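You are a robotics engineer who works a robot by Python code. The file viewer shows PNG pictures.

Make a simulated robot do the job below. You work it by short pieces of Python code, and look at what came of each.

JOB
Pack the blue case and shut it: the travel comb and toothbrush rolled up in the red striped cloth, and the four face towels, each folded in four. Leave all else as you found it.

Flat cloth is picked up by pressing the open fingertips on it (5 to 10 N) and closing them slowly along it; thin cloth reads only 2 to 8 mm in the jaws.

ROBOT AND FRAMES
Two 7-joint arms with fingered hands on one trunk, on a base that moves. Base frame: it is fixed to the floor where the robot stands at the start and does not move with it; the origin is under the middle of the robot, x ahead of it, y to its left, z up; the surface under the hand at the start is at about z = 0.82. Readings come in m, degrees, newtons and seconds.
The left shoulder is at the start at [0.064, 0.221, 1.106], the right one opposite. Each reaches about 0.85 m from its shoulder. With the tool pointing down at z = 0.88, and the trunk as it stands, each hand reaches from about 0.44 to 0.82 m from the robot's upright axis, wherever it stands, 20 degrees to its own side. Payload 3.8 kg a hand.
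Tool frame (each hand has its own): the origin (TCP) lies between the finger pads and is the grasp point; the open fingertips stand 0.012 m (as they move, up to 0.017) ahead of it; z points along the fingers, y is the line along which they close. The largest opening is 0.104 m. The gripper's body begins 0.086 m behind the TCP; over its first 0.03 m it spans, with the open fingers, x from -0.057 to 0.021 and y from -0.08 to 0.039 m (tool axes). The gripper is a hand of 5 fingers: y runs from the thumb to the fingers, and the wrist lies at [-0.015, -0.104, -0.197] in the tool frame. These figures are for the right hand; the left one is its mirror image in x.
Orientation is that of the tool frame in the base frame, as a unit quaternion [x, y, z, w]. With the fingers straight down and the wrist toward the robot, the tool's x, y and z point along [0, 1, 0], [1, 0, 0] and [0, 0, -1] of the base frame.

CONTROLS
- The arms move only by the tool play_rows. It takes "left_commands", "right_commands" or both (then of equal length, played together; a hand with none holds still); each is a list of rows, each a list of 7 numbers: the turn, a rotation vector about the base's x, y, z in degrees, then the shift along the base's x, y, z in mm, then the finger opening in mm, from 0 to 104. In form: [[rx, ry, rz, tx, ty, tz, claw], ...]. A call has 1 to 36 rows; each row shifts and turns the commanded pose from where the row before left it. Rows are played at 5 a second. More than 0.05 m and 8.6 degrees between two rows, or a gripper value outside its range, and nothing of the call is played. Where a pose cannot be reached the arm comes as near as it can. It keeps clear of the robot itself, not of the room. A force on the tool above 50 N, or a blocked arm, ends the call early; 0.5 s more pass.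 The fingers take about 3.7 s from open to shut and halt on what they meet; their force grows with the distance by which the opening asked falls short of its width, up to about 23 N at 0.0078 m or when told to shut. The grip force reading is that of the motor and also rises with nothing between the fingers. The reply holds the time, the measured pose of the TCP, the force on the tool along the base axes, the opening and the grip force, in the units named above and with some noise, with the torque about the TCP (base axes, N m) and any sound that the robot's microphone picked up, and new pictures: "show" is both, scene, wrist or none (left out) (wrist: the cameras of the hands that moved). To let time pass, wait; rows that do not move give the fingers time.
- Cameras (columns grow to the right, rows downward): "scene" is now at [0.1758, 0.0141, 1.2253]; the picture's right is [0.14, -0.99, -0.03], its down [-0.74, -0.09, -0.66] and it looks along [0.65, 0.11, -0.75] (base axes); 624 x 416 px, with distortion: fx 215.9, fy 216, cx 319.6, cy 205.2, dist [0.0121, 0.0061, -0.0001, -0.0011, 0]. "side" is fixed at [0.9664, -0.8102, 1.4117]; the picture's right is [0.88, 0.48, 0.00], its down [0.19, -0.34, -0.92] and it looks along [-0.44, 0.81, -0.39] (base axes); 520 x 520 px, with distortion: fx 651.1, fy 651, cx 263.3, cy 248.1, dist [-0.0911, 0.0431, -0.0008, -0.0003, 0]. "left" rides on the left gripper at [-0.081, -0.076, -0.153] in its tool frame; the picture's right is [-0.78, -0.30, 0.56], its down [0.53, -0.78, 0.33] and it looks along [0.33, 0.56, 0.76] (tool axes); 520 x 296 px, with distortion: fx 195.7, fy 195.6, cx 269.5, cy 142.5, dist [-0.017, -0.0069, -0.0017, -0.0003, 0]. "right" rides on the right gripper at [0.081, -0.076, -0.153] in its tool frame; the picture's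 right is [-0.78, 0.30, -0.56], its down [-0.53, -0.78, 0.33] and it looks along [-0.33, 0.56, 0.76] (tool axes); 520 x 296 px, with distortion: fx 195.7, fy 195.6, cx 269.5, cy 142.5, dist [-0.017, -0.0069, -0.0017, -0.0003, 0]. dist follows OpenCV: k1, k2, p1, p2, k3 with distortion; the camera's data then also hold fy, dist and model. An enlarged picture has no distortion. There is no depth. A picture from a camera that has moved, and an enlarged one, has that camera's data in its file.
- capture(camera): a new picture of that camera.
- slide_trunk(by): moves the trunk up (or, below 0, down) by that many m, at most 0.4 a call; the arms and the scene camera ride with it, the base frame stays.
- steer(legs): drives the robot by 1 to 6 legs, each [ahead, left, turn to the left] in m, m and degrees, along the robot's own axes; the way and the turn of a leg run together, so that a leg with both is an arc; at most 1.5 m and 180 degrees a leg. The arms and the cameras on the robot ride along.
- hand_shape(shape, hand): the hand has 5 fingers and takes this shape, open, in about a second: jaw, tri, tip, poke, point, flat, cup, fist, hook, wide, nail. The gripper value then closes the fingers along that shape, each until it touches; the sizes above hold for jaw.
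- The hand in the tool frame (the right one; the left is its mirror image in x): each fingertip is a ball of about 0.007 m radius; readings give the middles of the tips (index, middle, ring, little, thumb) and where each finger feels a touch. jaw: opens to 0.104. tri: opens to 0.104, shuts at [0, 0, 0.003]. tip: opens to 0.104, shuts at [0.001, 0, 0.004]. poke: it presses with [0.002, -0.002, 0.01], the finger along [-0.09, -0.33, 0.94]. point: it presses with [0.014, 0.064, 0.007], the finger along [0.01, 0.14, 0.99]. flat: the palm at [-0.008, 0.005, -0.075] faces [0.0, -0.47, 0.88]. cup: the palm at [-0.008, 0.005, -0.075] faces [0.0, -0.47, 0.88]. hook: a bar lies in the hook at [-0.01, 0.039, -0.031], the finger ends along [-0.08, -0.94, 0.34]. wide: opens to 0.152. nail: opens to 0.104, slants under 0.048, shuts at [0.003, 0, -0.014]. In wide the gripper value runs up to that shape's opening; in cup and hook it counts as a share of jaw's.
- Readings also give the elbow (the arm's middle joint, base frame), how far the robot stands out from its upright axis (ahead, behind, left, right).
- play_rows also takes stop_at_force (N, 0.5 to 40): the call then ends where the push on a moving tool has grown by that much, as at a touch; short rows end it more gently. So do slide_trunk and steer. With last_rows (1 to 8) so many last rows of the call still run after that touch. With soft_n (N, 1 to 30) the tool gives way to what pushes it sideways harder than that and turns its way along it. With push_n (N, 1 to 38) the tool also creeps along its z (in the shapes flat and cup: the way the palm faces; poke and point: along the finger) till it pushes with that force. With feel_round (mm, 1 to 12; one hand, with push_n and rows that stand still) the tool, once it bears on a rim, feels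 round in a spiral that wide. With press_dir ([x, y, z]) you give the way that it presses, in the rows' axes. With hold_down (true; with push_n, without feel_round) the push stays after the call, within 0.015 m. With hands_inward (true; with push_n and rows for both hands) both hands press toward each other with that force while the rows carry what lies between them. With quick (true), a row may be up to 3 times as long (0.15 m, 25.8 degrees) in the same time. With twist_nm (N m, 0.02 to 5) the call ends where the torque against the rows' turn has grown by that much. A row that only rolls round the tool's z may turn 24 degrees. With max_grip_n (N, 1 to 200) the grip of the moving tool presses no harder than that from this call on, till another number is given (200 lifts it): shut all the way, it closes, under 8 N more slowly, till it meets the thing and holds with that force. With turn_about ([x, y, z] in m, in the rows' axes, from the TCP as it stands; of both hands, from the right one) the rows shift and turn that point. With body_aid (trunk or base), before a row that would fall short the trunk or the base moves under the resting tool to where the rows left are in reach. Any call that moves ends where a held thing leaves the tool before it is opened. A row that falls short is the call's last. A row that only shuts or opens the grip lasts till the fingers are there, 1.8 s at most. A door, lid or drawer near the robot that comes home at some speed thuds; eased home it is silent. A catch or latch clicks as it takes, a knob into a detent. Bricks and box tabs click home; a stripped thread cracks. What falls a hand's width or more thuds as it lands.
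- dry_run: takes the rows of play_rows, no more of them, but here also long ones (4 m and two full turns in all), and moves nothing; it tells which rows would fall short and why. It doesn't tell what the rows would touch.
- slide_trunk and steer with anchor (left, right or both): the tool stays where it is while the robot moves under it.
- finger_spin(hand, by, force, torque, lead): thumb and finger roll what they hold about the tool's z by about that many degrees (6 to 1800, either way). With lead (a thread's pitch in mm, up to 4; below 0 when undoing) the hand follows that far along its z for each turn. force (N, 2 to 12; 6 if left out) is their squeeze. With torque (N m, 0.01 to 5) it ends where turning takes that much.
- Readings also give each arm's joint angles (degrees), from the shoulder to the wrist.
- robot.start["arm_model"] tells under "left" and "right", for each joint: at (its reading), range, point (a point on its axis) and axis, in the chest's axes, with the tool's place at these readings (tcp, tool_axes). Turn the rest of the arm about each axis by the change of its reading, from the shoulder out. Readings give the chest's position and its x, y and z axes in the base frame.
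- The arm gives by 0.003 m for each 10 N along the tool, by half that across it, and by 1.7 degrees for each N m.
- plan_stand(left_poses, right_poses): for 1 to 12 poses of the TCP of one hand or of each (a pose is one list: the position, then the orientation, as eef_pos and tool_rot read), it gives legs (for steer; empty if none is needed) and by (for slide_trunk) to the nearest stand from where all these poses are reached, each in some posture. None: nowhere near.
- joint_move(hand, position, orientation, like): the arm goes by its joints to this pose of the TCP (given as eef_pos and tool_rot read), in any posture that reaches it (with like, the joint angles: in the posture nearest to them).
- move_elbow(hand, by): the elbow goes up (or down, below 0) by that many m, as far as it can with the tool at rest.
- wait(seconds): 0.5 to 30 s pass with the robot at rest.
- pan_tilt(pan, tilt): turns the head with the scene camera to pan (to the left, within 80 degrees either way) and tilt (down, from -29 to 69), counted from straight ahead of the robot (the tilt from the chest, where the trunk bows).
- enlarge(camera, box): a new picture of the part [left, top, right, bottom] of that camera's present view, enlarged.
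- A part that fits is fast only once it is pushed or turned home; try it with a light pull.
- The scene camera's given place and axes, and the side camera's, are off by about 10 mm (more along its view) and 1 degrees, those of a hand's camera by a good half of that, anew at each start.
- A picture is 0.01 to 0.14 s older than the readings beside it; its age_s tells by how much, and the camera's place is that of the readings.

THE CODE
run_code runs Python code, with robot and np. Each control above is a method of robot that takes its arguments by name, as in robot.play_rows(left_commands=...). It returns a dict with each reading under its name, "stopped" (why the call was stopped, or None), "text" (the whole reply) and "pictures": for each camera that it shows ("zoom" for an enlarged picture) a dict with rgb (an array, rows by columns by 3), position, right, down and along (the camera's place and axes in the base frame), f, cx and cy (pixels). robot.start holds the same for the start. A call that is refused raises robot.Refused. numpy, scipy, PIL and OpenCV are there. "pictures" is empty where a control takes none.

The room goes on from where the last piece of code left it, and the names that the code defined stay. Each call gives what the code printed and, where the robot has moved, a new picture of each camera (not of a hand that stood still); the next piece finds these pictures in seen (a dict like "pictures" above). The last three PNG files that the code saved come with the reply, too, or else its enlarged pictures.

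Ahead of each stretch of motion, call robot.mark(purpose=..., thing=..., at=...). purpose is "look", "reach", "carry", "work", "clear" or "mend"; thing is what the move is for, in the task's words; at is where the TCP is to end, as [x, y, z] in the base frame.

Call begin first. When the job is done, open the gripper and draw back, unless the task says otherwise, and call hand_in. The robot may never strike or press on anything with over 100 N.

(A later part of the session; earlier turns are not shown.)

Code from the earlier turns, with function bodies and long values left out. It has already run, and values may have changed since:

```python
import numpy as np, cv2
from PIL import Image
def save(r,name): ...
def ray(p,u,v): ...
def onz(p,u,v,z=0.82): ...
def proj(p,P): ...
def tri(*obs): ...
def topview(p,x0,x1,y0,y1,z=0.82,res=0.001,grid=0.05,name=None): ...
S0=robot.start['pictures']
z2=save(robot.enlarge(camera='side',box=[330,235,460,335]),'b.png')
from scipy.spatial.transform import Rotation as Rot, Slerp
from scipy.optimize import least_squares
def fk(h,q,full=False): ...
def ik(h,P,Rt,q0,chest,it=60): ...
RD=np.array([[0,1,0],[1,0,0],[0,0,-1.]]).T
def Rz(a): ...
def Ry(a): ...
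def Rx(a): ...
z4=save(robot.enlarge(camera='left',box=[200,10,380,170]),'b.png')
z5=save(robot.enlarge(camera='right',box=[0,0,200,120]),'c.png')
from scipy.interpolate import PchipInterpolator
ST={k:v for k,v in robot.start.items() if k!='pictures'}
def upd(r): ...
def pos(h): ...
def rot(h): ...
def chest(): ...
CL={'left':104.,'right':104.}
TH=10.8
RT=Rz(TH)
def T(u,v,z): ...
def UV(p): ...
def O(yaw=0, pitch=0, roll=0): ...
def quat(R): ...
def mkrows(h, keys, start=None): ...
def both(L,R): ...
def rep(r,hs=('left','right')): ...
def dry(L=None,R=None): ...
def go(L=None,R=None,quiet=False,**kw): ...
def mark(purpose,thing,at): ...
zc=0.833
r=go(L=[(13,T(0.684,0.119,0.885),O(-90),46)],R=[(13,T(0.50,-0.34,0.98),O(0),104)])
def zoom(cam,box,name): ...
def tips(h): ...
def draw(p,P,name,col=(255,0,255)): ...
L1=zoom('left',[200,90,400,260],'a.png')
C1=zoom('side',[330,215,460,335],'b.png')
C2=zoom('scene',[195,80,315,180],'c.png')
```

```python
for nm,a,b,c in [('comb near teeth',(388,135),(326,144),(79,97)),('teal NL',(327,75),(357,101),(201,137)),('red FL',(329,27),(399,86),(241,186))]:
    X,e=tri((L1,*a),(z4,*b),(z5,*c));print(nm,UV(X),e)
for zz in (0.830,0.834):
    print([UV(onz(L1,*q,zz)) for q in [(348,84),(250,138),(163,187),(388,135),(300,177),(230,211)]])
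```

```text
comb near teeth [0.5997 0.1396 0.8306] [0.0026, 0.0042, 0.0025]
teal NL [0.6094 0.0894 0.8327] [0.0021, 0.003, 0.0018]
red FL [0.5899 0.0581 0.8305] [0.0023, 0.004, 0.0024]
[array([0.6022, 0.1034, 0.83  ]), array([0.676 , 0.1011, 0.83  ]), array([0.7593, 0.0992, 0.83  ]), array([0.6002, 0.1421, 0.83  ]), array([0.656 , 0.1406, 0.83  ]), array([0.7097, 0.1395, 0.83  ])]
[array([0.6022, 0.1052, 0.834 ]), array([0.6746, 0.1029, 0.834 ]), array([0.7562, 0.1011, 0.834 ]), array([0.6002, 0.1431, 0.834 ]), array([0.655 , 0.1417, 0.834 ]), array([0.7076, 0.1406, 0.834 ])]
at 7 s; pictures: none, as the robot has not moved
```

```python
mark('reach','travel comb',T(0.684,0.1197,0.821))
go(L=[(4,T(0.684,0.1197,0.836),O(-91),47)],quiet=True)
r=go(L=[(8,T(0.684,0.1197,0.808),O(-91),47)],stop_at_force=3)
print(tips('left'))
L2=zoom('left',[200,90,400,260],'a.png')
C2=zoom('scene',[235,100,315,180],'c.png')
```

```text
t 10.9 stopped: stopped in row 8 (left hand): the force on the tool changed by as much as was asked; the commanded pose now lies on the row's line, as far along as the tool got
  left uvz [0.6839 0.1196 0.8142] ypr [-90.8  -0.1  -0. ] F [-0.7, -0.1, 1.3] open 0.0467 grip 0.1 q [73.6, 24.3, -31.7, 39.2, 75.6, -88.8, -79.7]
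   > left_touch: [[-0.0038, 0.0274, -0.0056], -, -, -, -]
   > left joints allow a turn about the tool's z of: [10.0, -190.0]
   > stopped in row 8 (left hand): the force on the tool changed by as much as was asked; the commanded pose now lies on the row's line, as far along as the tool got
[[0.6541 0.2149 0.8286]
 [0.6575 0.2512 0.8615]
 [0.6727 0.257  0.8693]
 [0.6839 0.2599 0.8752]
 [0.6434 0.2757 0.8291]]
at 11 s; pictures: scene, left, side, a.png, c.png
```

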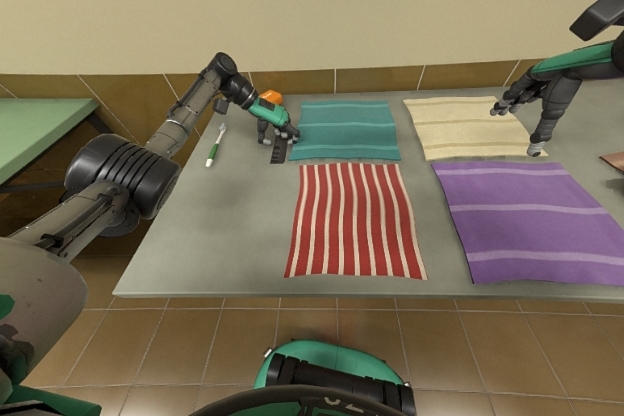

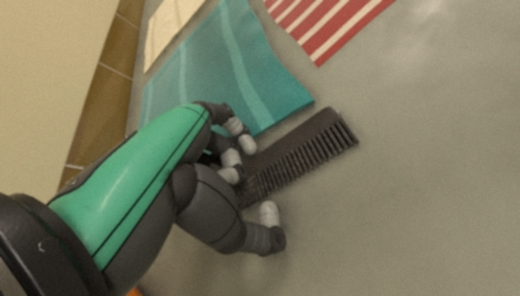

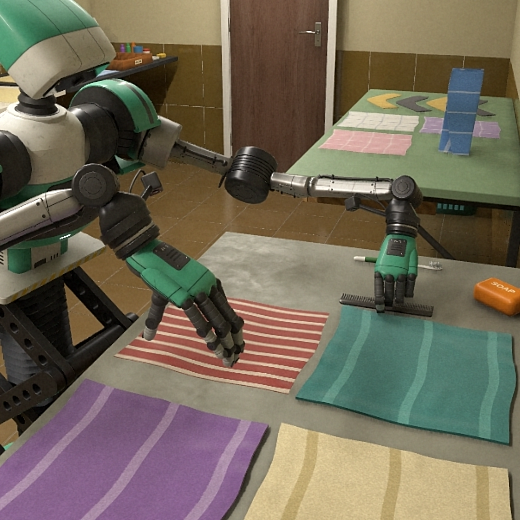

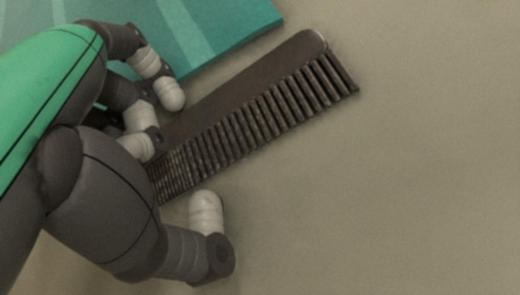

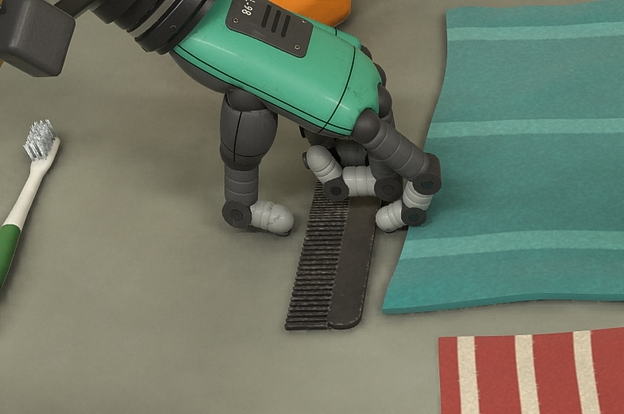

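```python
ZT=0.821
mark('reach','travel comb',pos('left'))
r=go(L=[(1,None,None,0),(5,None,None,0)],max_grip_n=5,push_n=3)
mark('carry','travel comb',pos('left')+[0,0,0.04])
r=go(L=[(5,pos('left')+[0,0,0.04],None,0)])
C2=zoom('scene',[235,90,315,170],'c.png')
```

```text
t 13.3 stopped: None
  left uvz [0.684  0.1203 0.8142] ypr [-90.8  -0.    0.1] F [-0.8, 0.8, 3.3] open 0.0346 grip 4.9 q [73.7, 24.2, -31.7, 38.8, 75.5, -88.7, -79.8]
   > left_mean force: [-0.32, 0.69, 3.23]
   > left_touch: [[0.0009, 0.0191, -0.0097], -, -, -, [0.0013, -0.0204, -0.0079]]
   > right_mean force: [-0.06, -0.26, 0.03]
   > left joints allow a turn about the tool's z of: [10.0, -190.0]
t 14.7 stopped: None
  left uvz [0.6847 0.1202 0.8538] ypr [-90.9  -0.    0.1] F [0.1, 0.0, -0.2] open 0.0342 grip 5.3 q [75.8, 25.3, -31.0, 42.4, 75.6, -92.3, -76.1]
   > left_touch: [[0.0022, 0.0187, -0.0082], -, -, -, [0.0021, -0.0214, -0.0067]]
   > left joints allow a turn about the tool's z of: [10.0, -190.0]
at 15 s; pictures: scene, left, side, c.png
```

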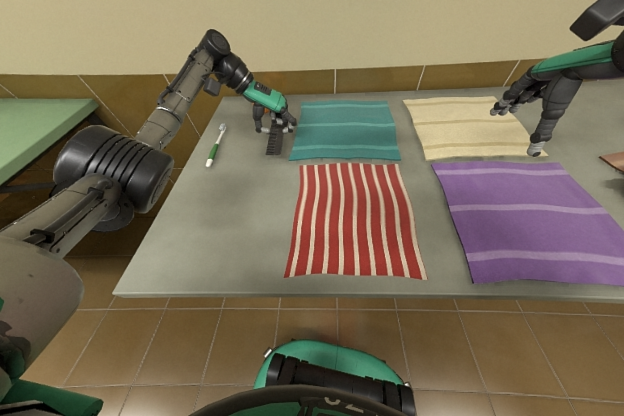

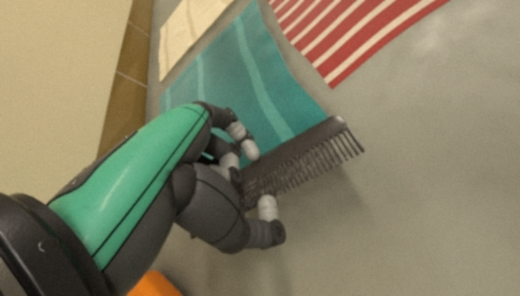

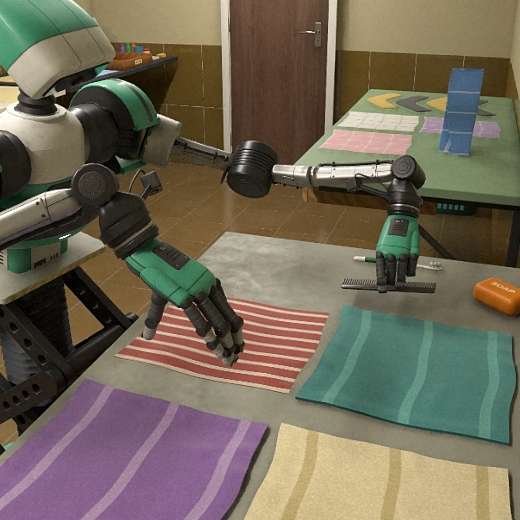

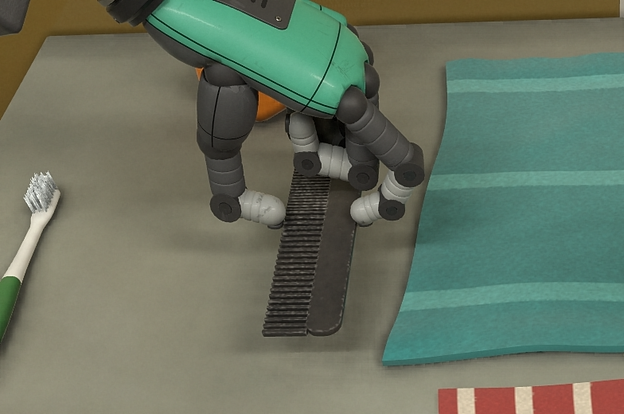

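```python
C3=zoom('scene',[480,85,570,175],'a.png');draw(C3,tips('right'),'a.png')
C4=zoom('scene',[270,150,480,290],'b.png')
C5=zoom('side',[100,230,360,450],'c.png');draw(C5,tips('right'),'c.png')
TL=tips('left');TR=tips('right');print(proj(C2,TL[[0,4]]),proj(C3,TR))
SR=seen['right'] if 'right' in seen else None
print(seen.keys())
```

```text
[[379.4947 231.0431]
 [286.0805 230.3594]] [[189.6174 155.5341]
 [227.0814 154.1622]
 [278.6211 144.7775]
 [351.5845 103.8561]
 [372.473  339.6888]]
dict_keys(['scene', 'right', 'left', 'side'])
at 15 s; pictures: a.png, b.png, c.png
```

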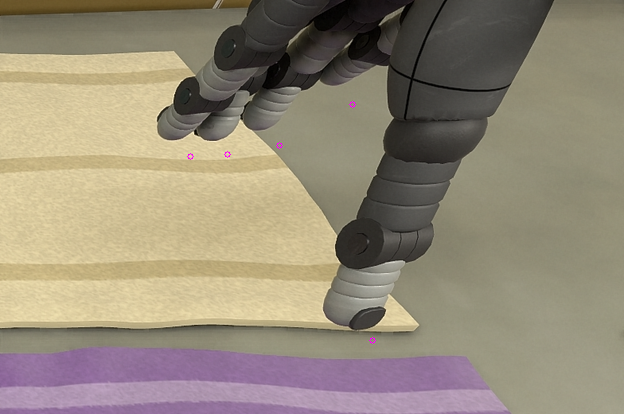

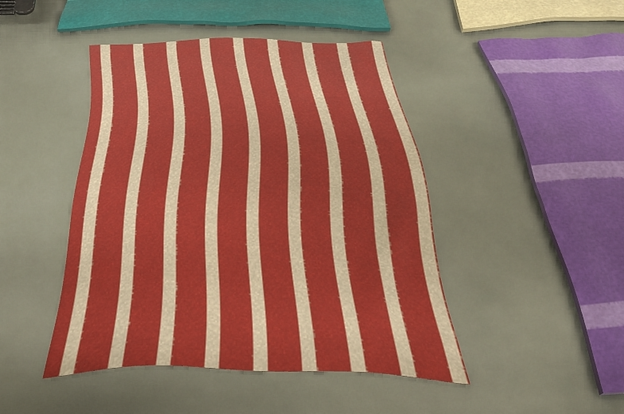

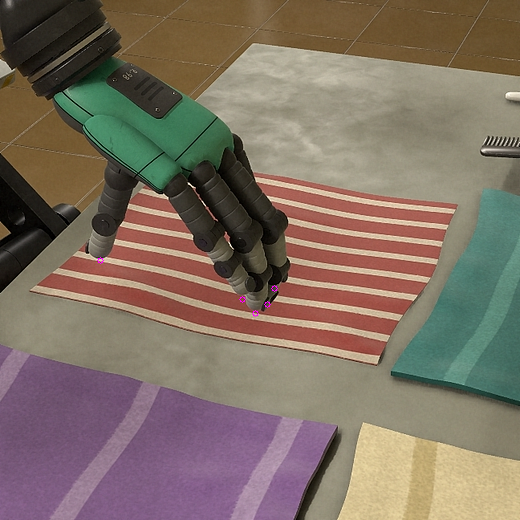

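```python
def corr(p,c):
    # c: rotvec (rad) and shift (m) in the camera's own axes
    M=np.array([p['right'],p['down'],p['along']]).T
    M2=M@Rot.from_rotvec(c[:3]).as_matrix()
    q=dict(p);q['position']=np.array(p['position'])+M@c[3:];q['right'],q['down'],q['along']=M2.T
    return q
cams=['scene','side','left','right']
KN=[('scene',C2,TL[0],(365,211)),('scene',C2,TL[4],(272,211)),('scene',C3,TR[0],(172,126)),('scene',C3,TR[1],(211,126)),('scene',C3,TR[2],(259,116)),('scene',C3,TR[4],(347,304)),
    ('side',C5,TR[4],(99,248)),('side',C5,TR[2],(257,302))]
UN={'redFL':(0.823,[('scene',C4,(90,44)),('side',C5,(457,205)),('left',L1,(329,27)),('left',z4,(399,86)),('right',z5,(241,186))]),
 'redFR':(0.823,[('scene',C4,(382,41)),('side',C5,(379,363)),('right',S0['right'],(236,141))]),
 'redNL':(0.823,[('scene',C4,(43,378)),('side',S0['side'],(183,289))]),
 'redNR':(0.823,[('scene',C4,(469,383)),('side',C5,(29,290))]),
 'tealNL':(0.826,[('scene',C4,(57,29)),('side',C5,(485,188)),('scene',C2,(383,360)),('left',L1,(327,75)),('right',z5,(201,137))]),
 'tealNR':(0.826,[('scene',C4,(390,26)),('side',C5,(392,372))]),
 'purFL':(0.826,[('scene',C4,(478,41)),('side',C5,(337,425))]),
 'combN':(0.824,[('left',L1,(388,135)),('left',z4,(326,144)),('right',z5,(79,97)),('left',L2,(360,90)),('side',z2,(52,295))])}
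names=list(UN)
def fitcams():
    def res(x):
        cs={c:x[6*i:6*i+6] for i,c in enumerate(cams)};o=[]
        for c in cams:
            s=(0.017,0.010) if c in('scene','side') else (0.009,0.005)
            o+=list(cs[c][:3]/s[0])+list(cs[c][3:]/s[1])
        def e(c,p,P,uv,sig):
            q=corr(p,cs[c]);oo,d=ray(q,*uv);w=P-oo;return list((w-d*(w@d))/sig)
        for c,p,P,uv in KN:o+=e(c,p,P,uv,0.002)
        for j,n in enumerate(names):
            P=x[24+3*j:27+3*j];o.append((P[2]-UN[n][0])/0.002)
            for c,p,uv in UN[n][1]:o+=e(c,p,P,uv,0.0015)
        return o
    x0=np.r_[np.zeros(24),np.concatenate([onz(UN[n][1][0][1],*UN[n][1][0][2],UN[n][0]) for n in names])]
    s=least_squares(res,x0);print('cost',s.cost,len(s.fun))
    return {c:s.x[6*i:6*i+6] for i,c in enumerate(cams)},{n:s.x[24+3*j:27+3*j] for j,n in enumerate(names)}
CC,PP=fitcams()
for c in cams:print(c,np.degrees(CC[c][:3]),CC[c][3:])
for n in names:print(n,UV(PP[n]))
def zoom(cam,box,name=None):
    p=corr(robot.enlarge(camera=cam,box=box)['pictures']['zoom'],CC[cam])
    if name: Image.fromarray(p['rgb']).save(name)
    return p
def cap(cam): return corr(robot.capture(camera=cam)['pictures'][cam],CC[cam])
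def tv(p,u0,u1,v0,v1,z=0.824,res=0.001,name=None,grid=0.05):
    q=dict(p)
    for k in('position','right','down','along'):q[k]=RT.T@np.array(p[k])
    return topview(q,u0,u1,v0,v1,z,res,grid,name)
def uvz(p,a,b,z=0.824): return UV(onz(p,a,b,z))
_=tv(cap('scene'),0.25,1.0,-0.7,0.45,name='a.png')
```

```text
cost 5.469851339745006 134
scene [-0.5208  0.2954  0.5269] [ 0.0022  0.0059 -0.002 ]
side [-0.4333 -0.1033  0.0976] [0.0011 0.0023 0.0042]
left [-0.084  -0.1874 -0.0065] [-0.0008  0.0006  0.0035]
right [-0.2735  0.1592  0.0836] [0.0007 0.0026 0.0036]
redFL [0.5935 0.0562 0.8236]
redFR [ 0.5899 -0.2013  0.8236]
redNL [0.2959 0.068  0.822 ]
redNR [ 0.289  -0.1907  0.8235]
tealNL [0.6127 0.0876 0.8264]
tealNR [ 0.6035 -0.211   0.8265]
purFL [ 0.5823 -0.2814  0.8263]
combN [0.6031 0.1385 0.8237]
at 15 s; pictures: a.png
```

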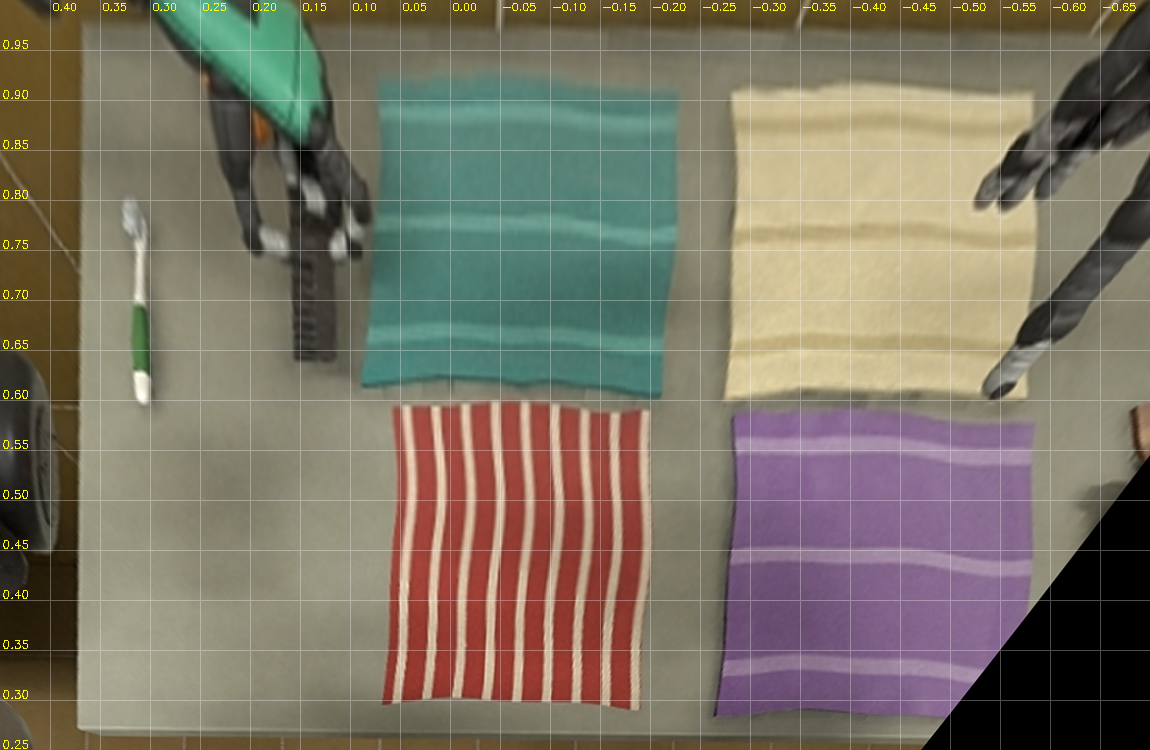

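```python
tgt=T(0.500,-0.071,0.8185)
mark('carry','travel comb',tgt)
keys=[(6,T(0.60,0.03,0.885),O(-48),0),(7,T(0.503,-0.068,0.86),O(-3),0),(4,T(0.500,-0.071,0.824),O(0),0)]
dry(L=keys)
r=go(L=keys)
r=go(L=[(3,T(0.500,-0.071,0.815),O(0),0)],stop_at_force=1.5)
C2=zoom('scene',[280,120,440,260],'c.png')
```

```text
every row is in reach
left fingertips at the last pose, as now bent (base frame): [[0.528, 0.026, 0.838], [0.5, 0.032, 0.881], [0.494, 0.047, 0.888], [0.491, 0.059, 0.893], [0.479, 0.018, 0.839]]
t 18.6 stopped: None
  left uvz [ 0.4992 -0.0713  0.8228] ypr [-0.1  0.4 -0. ] F [0.2, 0.0, -0.1] open 0.0342 grip 4.7 q [47.7, 16.4, -51.2, 111.1, 7.1, -103.5, 61.8]
   > left_touch: [[0.0018, 0.0182, -0.0086], -, -, -, [0.0022, -0.0213, -0.0061]]
   > left joints allow a turn about the tool's z of: [230.0, -20.0]
t 20.0 stopped: stopped in row 3 (left hand): the force on the tool changed by as much as was asked; the commanded pose now lies on the row's line, as far along as the tool got
  left uvz [ 0.5003 -0.071   0.8167] ypr [-0.1 -0.1 -0.1] F [-0.5, 0.4, 1.2] open 0.0342 grip 4.7 q [47.1, 16.8, -51.6, 110.8, 6.3, -102.3, 62.1]
   > left_touch: [[0.0015, 0.02, -0.0076], -, -, -, [0.0016, -0.0204, -0.0071]]
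   > left joints allow a turn about the tool's z of: [230.0, -20.0]
   > stopped in row 3 (left hand): the force on the tool changed by as much as was asked; the commanded pose now lies on the row's line, as far along as the tool got
at 20 s; pictures: scene, left, side, c.png
```

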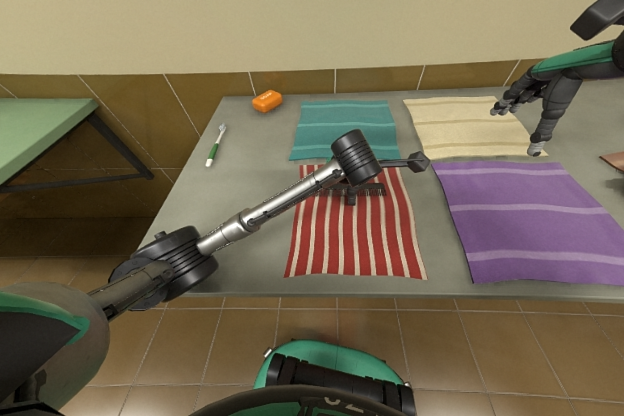

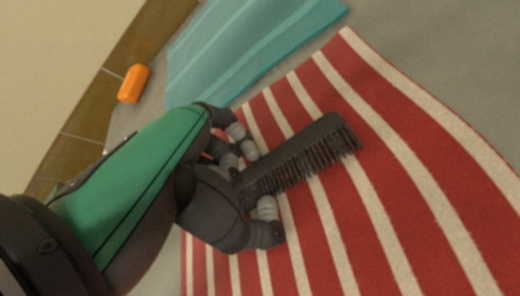

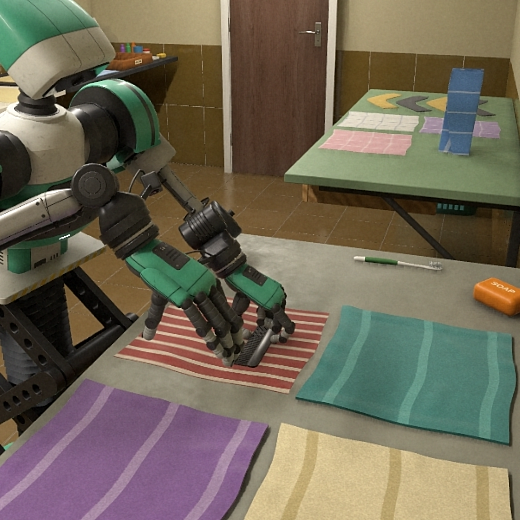

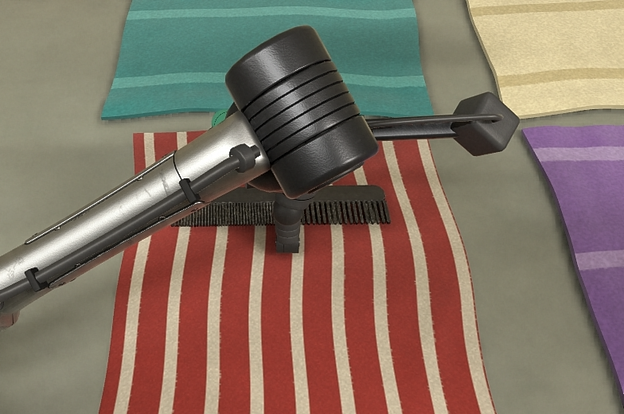

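```python
B1=zoom('scene',[180,112,260,178],'a.png')
zs=corr(z2,CC['side'])
for q in [(94,154),(139,156),(200,165),(268,173),(448,196)]:print(uvz(zs,*q,0.827))
_=tv(B1,0.57,0.82,0.25,0.37,z=0.828,res=0.0004,name='b.png',grid=0.02)
mark('clear','travel comb',T(0.5,-0.071,0.85))
go(L=[(1,pos('left')+[0,0,0.001],None,45),(1,None,None,45)])
mark('reach','toothbrush',T(0.675,0.307,0.87))
go(L=[(3,T(0.50,-0.068,0.86),O(0),45),(8,T(0.58,0.13,0.91),O(-48),32),(8,T(0.675,0.307,0.865),O(-89),26)])
L3=zoom('left',[180,90,400,270],'c.png');draw(L3,tips('left'),'c.png')
```

```text
[0.5933 0.3015 0.827 ]
[0.6172 0.3063 0.827 ]
[0.6507 0.3045 0.827 ]
[0.687  0.3051 0.827 ]
[0.781  0.3044 0.827 ]
t 20.8 stopped: None
  left uvz [ 0.5004 -0.071   0.8172] ypr [-0.1 -0.1 -0.1] F [0.0, -0.3, 0.1] open 0.041 grip 0.0 q [47.1, 16.7, -51.6, 110.9, 6.3, -102.4, 62.1]
   > left joints allow a turn about the tool's z of: [230.0, -20.0]
t 25.3 stopped: None
  left uvz [0.6742 0.3071 0.8656] ypr [-89.1  -0.4   0.1] F [-0.1, -0.2, 0.0] open 0.0269 grip 0.0 q [84.4, 36.1, -27.1, 21.4, 73.0, -100.9, -97.8]
   > left joints allow a turn about the tool's z of: [0.0, -210.0]
at 25 s; pictures: scene, left, side, a.png, b.png, c.png
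```

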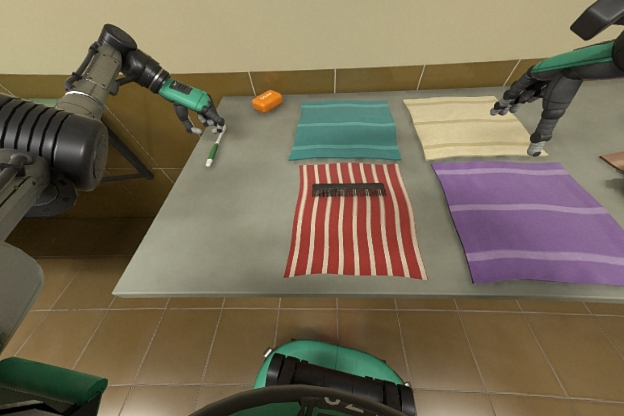

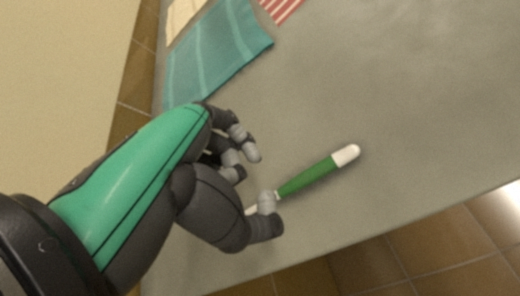

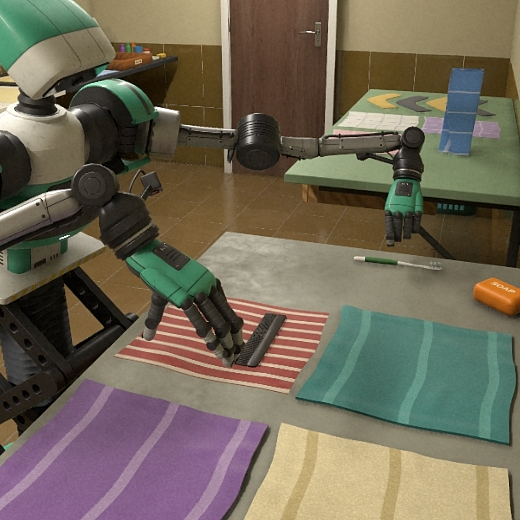

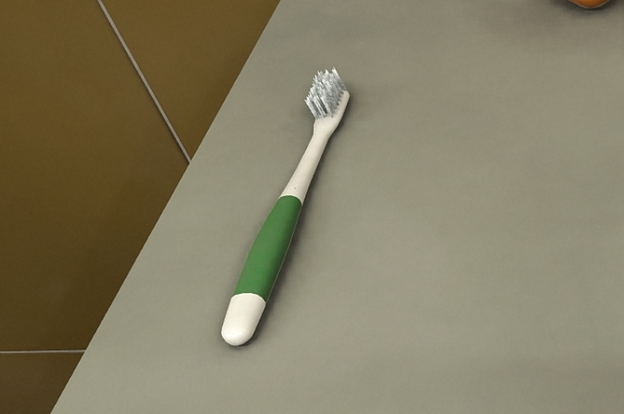

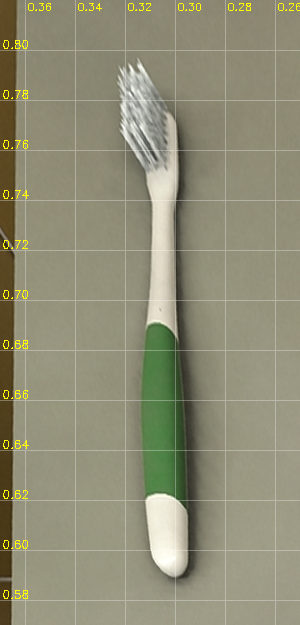

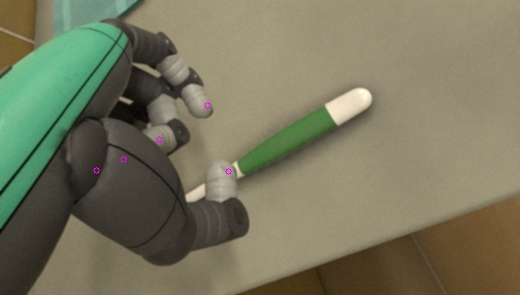

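```python
raw=corr(L3,-CC['left'])
for q in [(372,95),(330,114),(285,142),(240,168),(190,197)]:print(uvz(L3,*q,0.827),uvz(raw,*q,0.827))
print([UV(t) for t in tips('left')[[0,4]]])
vv=np.mean([uvz(p,262,156,0.827)[1] for p in (L3,raw)]+[0.3045])-0.001
mark('reach','toothbrush',T(0.670,vv,0.815))
dry(L=[(4,T(0.670,vv,0.825),O(-89),30),(3,T(0.670,vv,0.808),O(-89),30)])
go(L=[(4,T(0.670,vv,0.823),O(-89),30)],quiet=True)
r=go(L=[(5,T(0.670,vv,0.808),O(-89),30)],stop_at_force=2.5)
L3=zoom('left',[180,90,400,270],'c.png')
```

```text
[0.5943 0.3087 0.827 ] [0.5915 0.3096 0.827 ]
[0.6206 0.3065 0.827 ] [0.6181 0.3074 0.827 ]
[0.6543 0.3086 0.827 ] [0.6522 0.3094 0.827 ]
[0.6915 0.3096 0.827 ] [0.6897 0.3103 0.827 ]
[0.7386 0.3109 0.827 ] [0.7372 0.3116 0.827 ]
[array([0.672 , 0.2872, 0.8795]), array([0.6714, 0.3283, 0.8794])]
every row is in reach
left fingertips at the last pose, as now bent (base frame): [[0.604, 0.406, 0.822], [0.609, 0.433, 0.855], [0.624, 0.439, 0.863], [0.635, 0.442, 0.87], [0.595, 0.447, 0.822]]
t 28.1 stopped: stopped in row 5 (left hand): the force on the tool changed by as much as was asked; the commanded pose now lies on the row's line, as far along as the tool got
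  left uvz [0.6701 0.3069 0.8129] ypr [-89.    0.1   0.2] F [0.7, 0.2, 2.0] open 0.0301 grip 0.0 q [80.8, 34.6, -26.3, 17.9, 72.3, -96.3, -102.2]
   > left_touch: [[-0.0063, 0.0179, -0.0071], -, -, -, -]
   > left joints allow a turn about the tool's z of: [0.0, -210.0]
   > stopped in row 5 (left hand): the force on the tool changed by as much as was asked; the commanded pose now lies on the row's line, as far along as the tool got
at 28 s; pictures: scene, left, side, c.png
```

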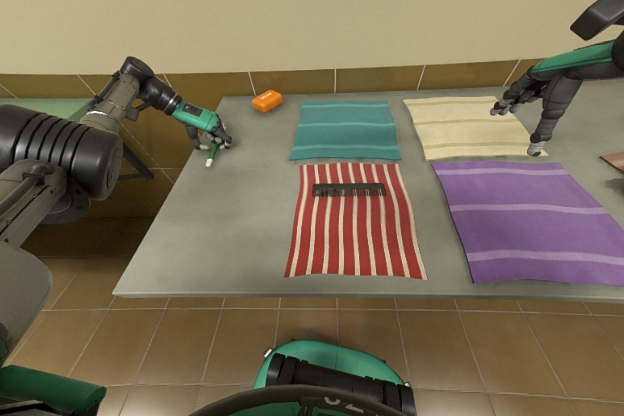

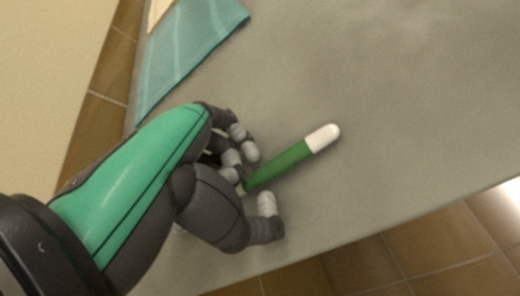

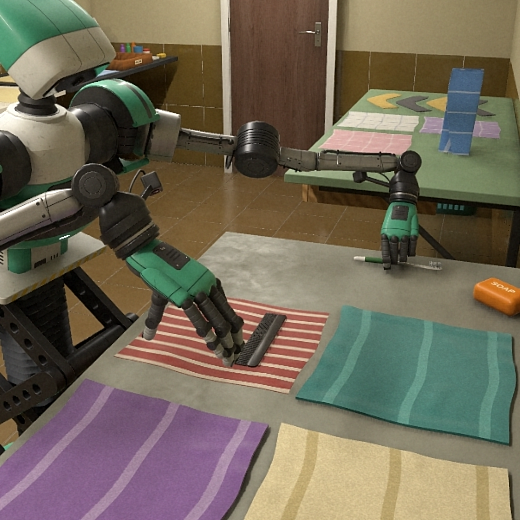

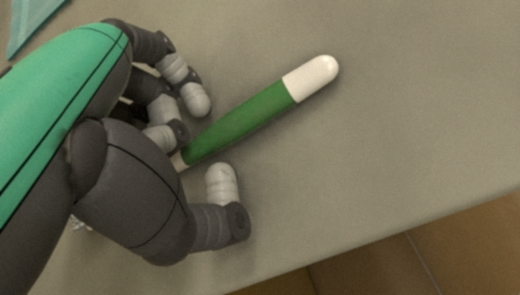

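```python
r=go(L=[(1,None,None,0),(4,None,None,0)],max_grip_n=5,push_n=3)
mark('carry','toothbrush',pos('left')+[-0.005,0,0.04])
r=go(L=[(5,pos('left')+[-0.005,0,0.04],None,0)])
C2=zoom('side',[330,215,460,300],'c.png')
C4=zoom('scene',[270,150,480,290])
_=tv(C4,0.27,0.65,-0.25,0.12,z=0.825,res=0.0006,name='a.png',grid=0.02)
```

```text
t 30.3 stopped: None
  left uvz [0.67   0.307  0.8125] ypr [-89.    0.1   0.2] F [-0.4, -0.3, 3.3] open 0.009 grip 4.9 q [81.1, 34.4, -26.4, 17.2, 72.2, -96.2, -102.6]
   > left_mean force: [-0.17, -0.35, 2.63]
   > left_touch: [[-0.0042, 0.0083, -0.0106], -, -, -, [-0.0027, -0.0081, -0.0128]]
   > right_mean force: [0.2, -0.31, -0.09]
   > left joints allow a turn about the tool's z of: [0.0, -210.0]
t 31.7 stopped: None
  left uvz [0.6647 0.3078 0.852 ] ypr [-89.    0.2   0.3] F [-0.1, 0.2, -0.3] open 0.0074 grip 5.0 q [76.4, 38.8, -23.6, 32.4, 74.3, -101.2, -93.7]
   > left_touch: [[-0.0033, 0.0038, -0.0114], -, -, -, [-0.0012, -0.0081, -0.0104]]
   > left joints allow a turn about the tool's z of: [0.0, -170.0]
at 32 s; pictures: scene, left, side, c.png, a.png
```

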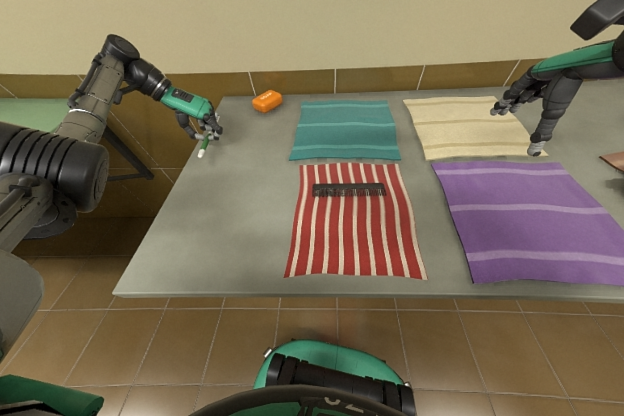

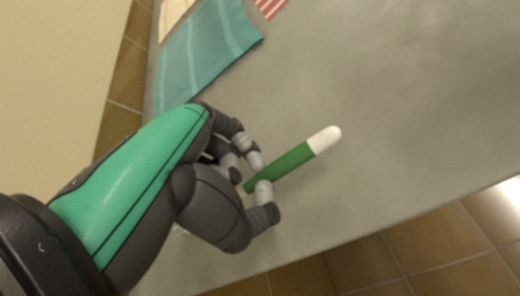

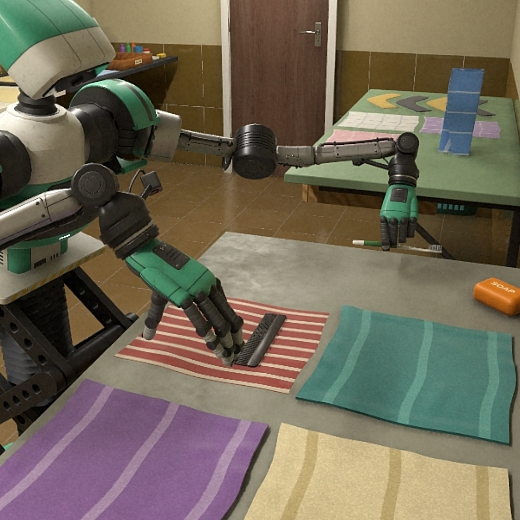

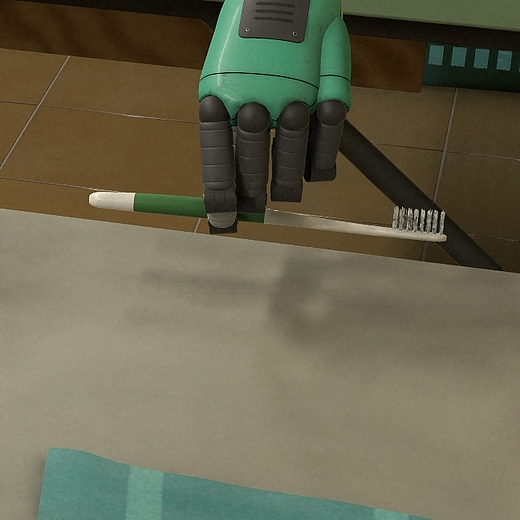

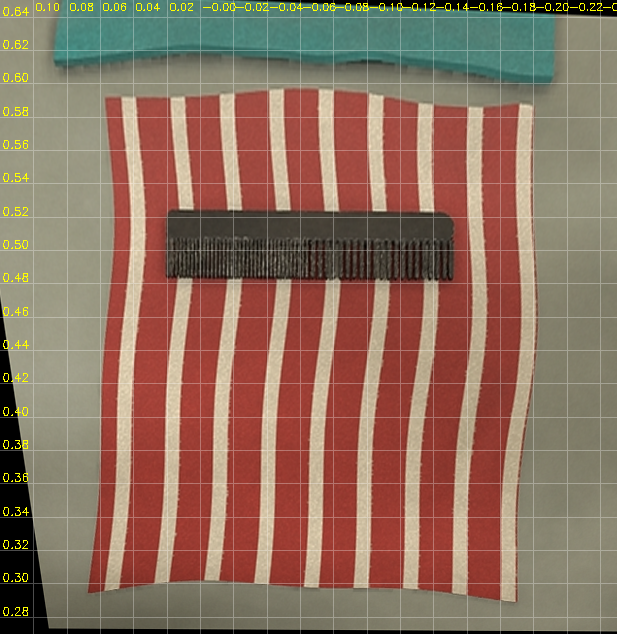

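```python
mark('carry','toothbrush',T(0.502,-0.087,0.819))
keys=[(8,T(0.58,0.12,0.895),O(-48),0),(8,T(0.505,-0.08,0.865),O(-3),0),(4,T(0.502,-0.087,0.83),O(0),0)]
r=go(L=keys)
r=go(L=[(4,T(0.502,-0.087,0.816),O(0),0)],stop_at_force=1.2)
L3=zoom('left',[180,70,400,250],'c.png')
C2=zoom('side',[200,280,330,400],'b.png')
```

```text
t 36.3 stopped: None
  left uvz [ 0.5026 -0.0869  0.8298] ypr [ 0.2 -0.  -0.4] F [0.0, -0.1, 0.3] open 0.0067 grip 4.7 q [47.7, 12.3, -50.0, 108.7, 4.2, -104.2, 60.1]
   > left_touch: [[-0.002, 0.0043, -0.0112], -, -, -, [-0.0029, -0.0083, -0.0102]]
   > left joints allow a turn about the tool's z of: [230.0, -20.0]
t 37.7 stopped: stopped in row 4 (left hand): the force on the tool changed by as much as was asked; the commanded pose now lies on the row's line, as far along as the tool got
  left uvz [ 0.503  -0.0867  0.8218] ypr [ 0.2 -0.3 -0. ] F [-0.2, -0.2, 0.2] open 0.0067 grip 4.4 q [47.1, 12.5, -50.5, 108.1, 3.5, -103.2, 60.3]
   > left_touch: [[-0.0021, 0.0038, -0.0116], -, -, -, [-0.0022, -0.0078, -0.0116]]
   > left joints allow a turn about the tool's z of: [230.0, -20.0]
   > the left forearm leant on something, up to 16 N
   > stopped in row 4 (left hand): the force on the tool changed by as much as was asked; the commanded pose now lies on the row's line, as far along as the tool got
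at 38 s; pictures: scene, left, side, c.png, b.png
```

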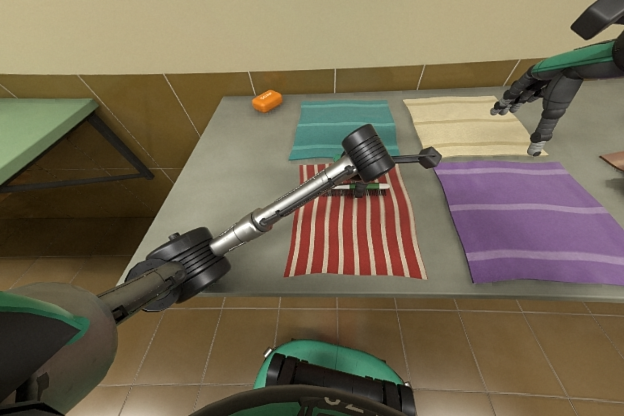

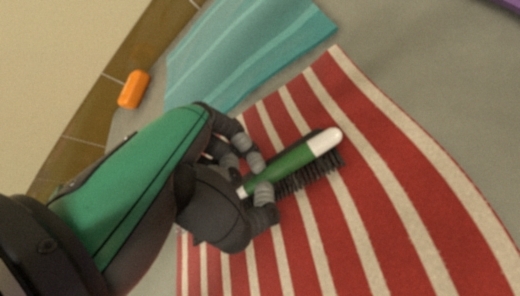

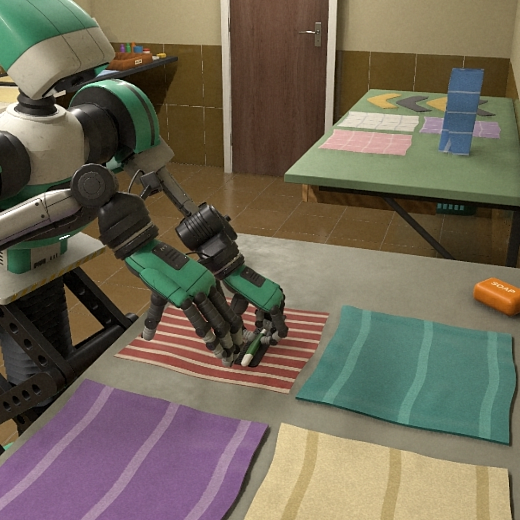

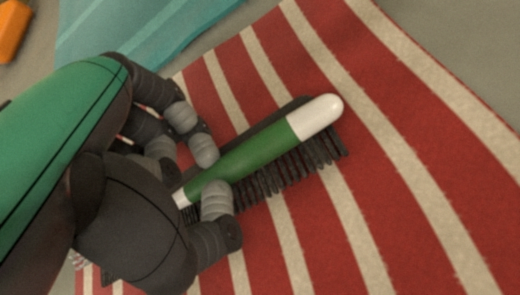

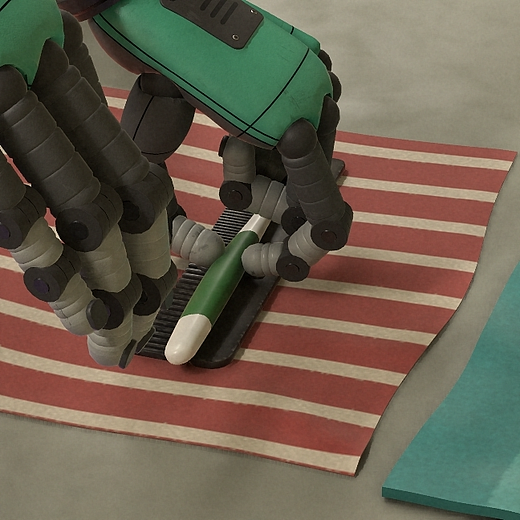

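```python
print(ST['left_elbow'],UV(ST['left_elbow']))
mark('clear','toothbrush',pos('left')+[0,0,0.13])
go(L=[(1,None,None,24),(1,None,None,24)])
r=upd(robot.slide_trunk(by=0.13));print(r['text'])
C2=zoom('side',[200,280,330,400],'b.png')
```

```text
[0.2501, 0.262, 0.8829] [0.2948 0.2105 0.8829]
t 39.5 stopped: None
  left uvz [ 0.5026 -0.0868  0.8225] ypr [ 0.2 -0.3 -0. ] F [0.1, -0.1, 0.2] open 0.024 grip 0.0 q [47.1, 12.5, -50.6, 108.2, 3.4, -103.3, 60.4]
   > left_mean force: [-0.04, -0.12, 0.21]
   > right_mean force: [-0.1, -0.4, 0.14]
   > left joints allow a turn about the tool's z of: [230.0, -20.0]
   > the left forearm leant on something, up to 19 N
time_s: 41.7
left_eef_pos: [0.5098, 0.009, 0.9498]
left_tool_rot: [0.636, 0.771, -0.001, 0.0]
left_force: [0.0, -0.3, 0.1]
left_moment: [0.04, 0.0, 0.03]
left_opening: 0.024
left_grip_force: 0.0
left_shape: nail
left_fingertips: [[-0.0032, 0.0194, -0.0142], [0.0091, -0.0052, -0.0479], [0.0241, -0.0067, -0.0549], [0.0372, -0.0075, -0.0611], [-0.0029, -0.0203, -0.0148]]
left_joint angles: [31.6, -0.3, -37.0, 99.2, -10.1, -97.0, 44.9]
left_elbow: [0.1861, 0.202, 1.001]
right_eef_pos: [0.5551, -0.2404, 1.1082]
right_tool_rot: [0.637, 0.771, -0.003, -0.003]
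right_force: [0.2, -0.3, 0.1]
right_moment: [0.03, 0.03, 0.01]
right_opening: 0.1037
right_grip_force: 0.1
right_shape: jaw
right_fingertips: [[0.0057, 0.0582, 0.0032], [-0.0106, 0.0598, 0.004], [-0.0278, 0.0586, -0.0004], [-0.0426, 0.0564, -0.0186], [0.0001, -0.0586, 0.0019]]
right_joint angles: [73.1, 56.7, -55.0, 101.5, -114.8, 77.3, -151.8]
right_elbow: [0.2002, -0.452, 1.2]
the left forearm leant on something, up to 26 N
trunk travel left (down, up): [-0.318, 0.138]
robot x, y, heading: [0.0017, -0.0016, -0.2]
stands out: [0.64, 0.32, 0.3, 0.53]
chest position: [-0.0143, -0.0001, 1.2472]
chest axes: [[0.9986, 0.0, -0.0523], [0.0, 1.0, 0.0002], [0.0523, -0.0002, 0.9986]]
head pan, tilt: [11.9, 42.1]
at 42 s; pictures: scene, right, left, side, b.png
```

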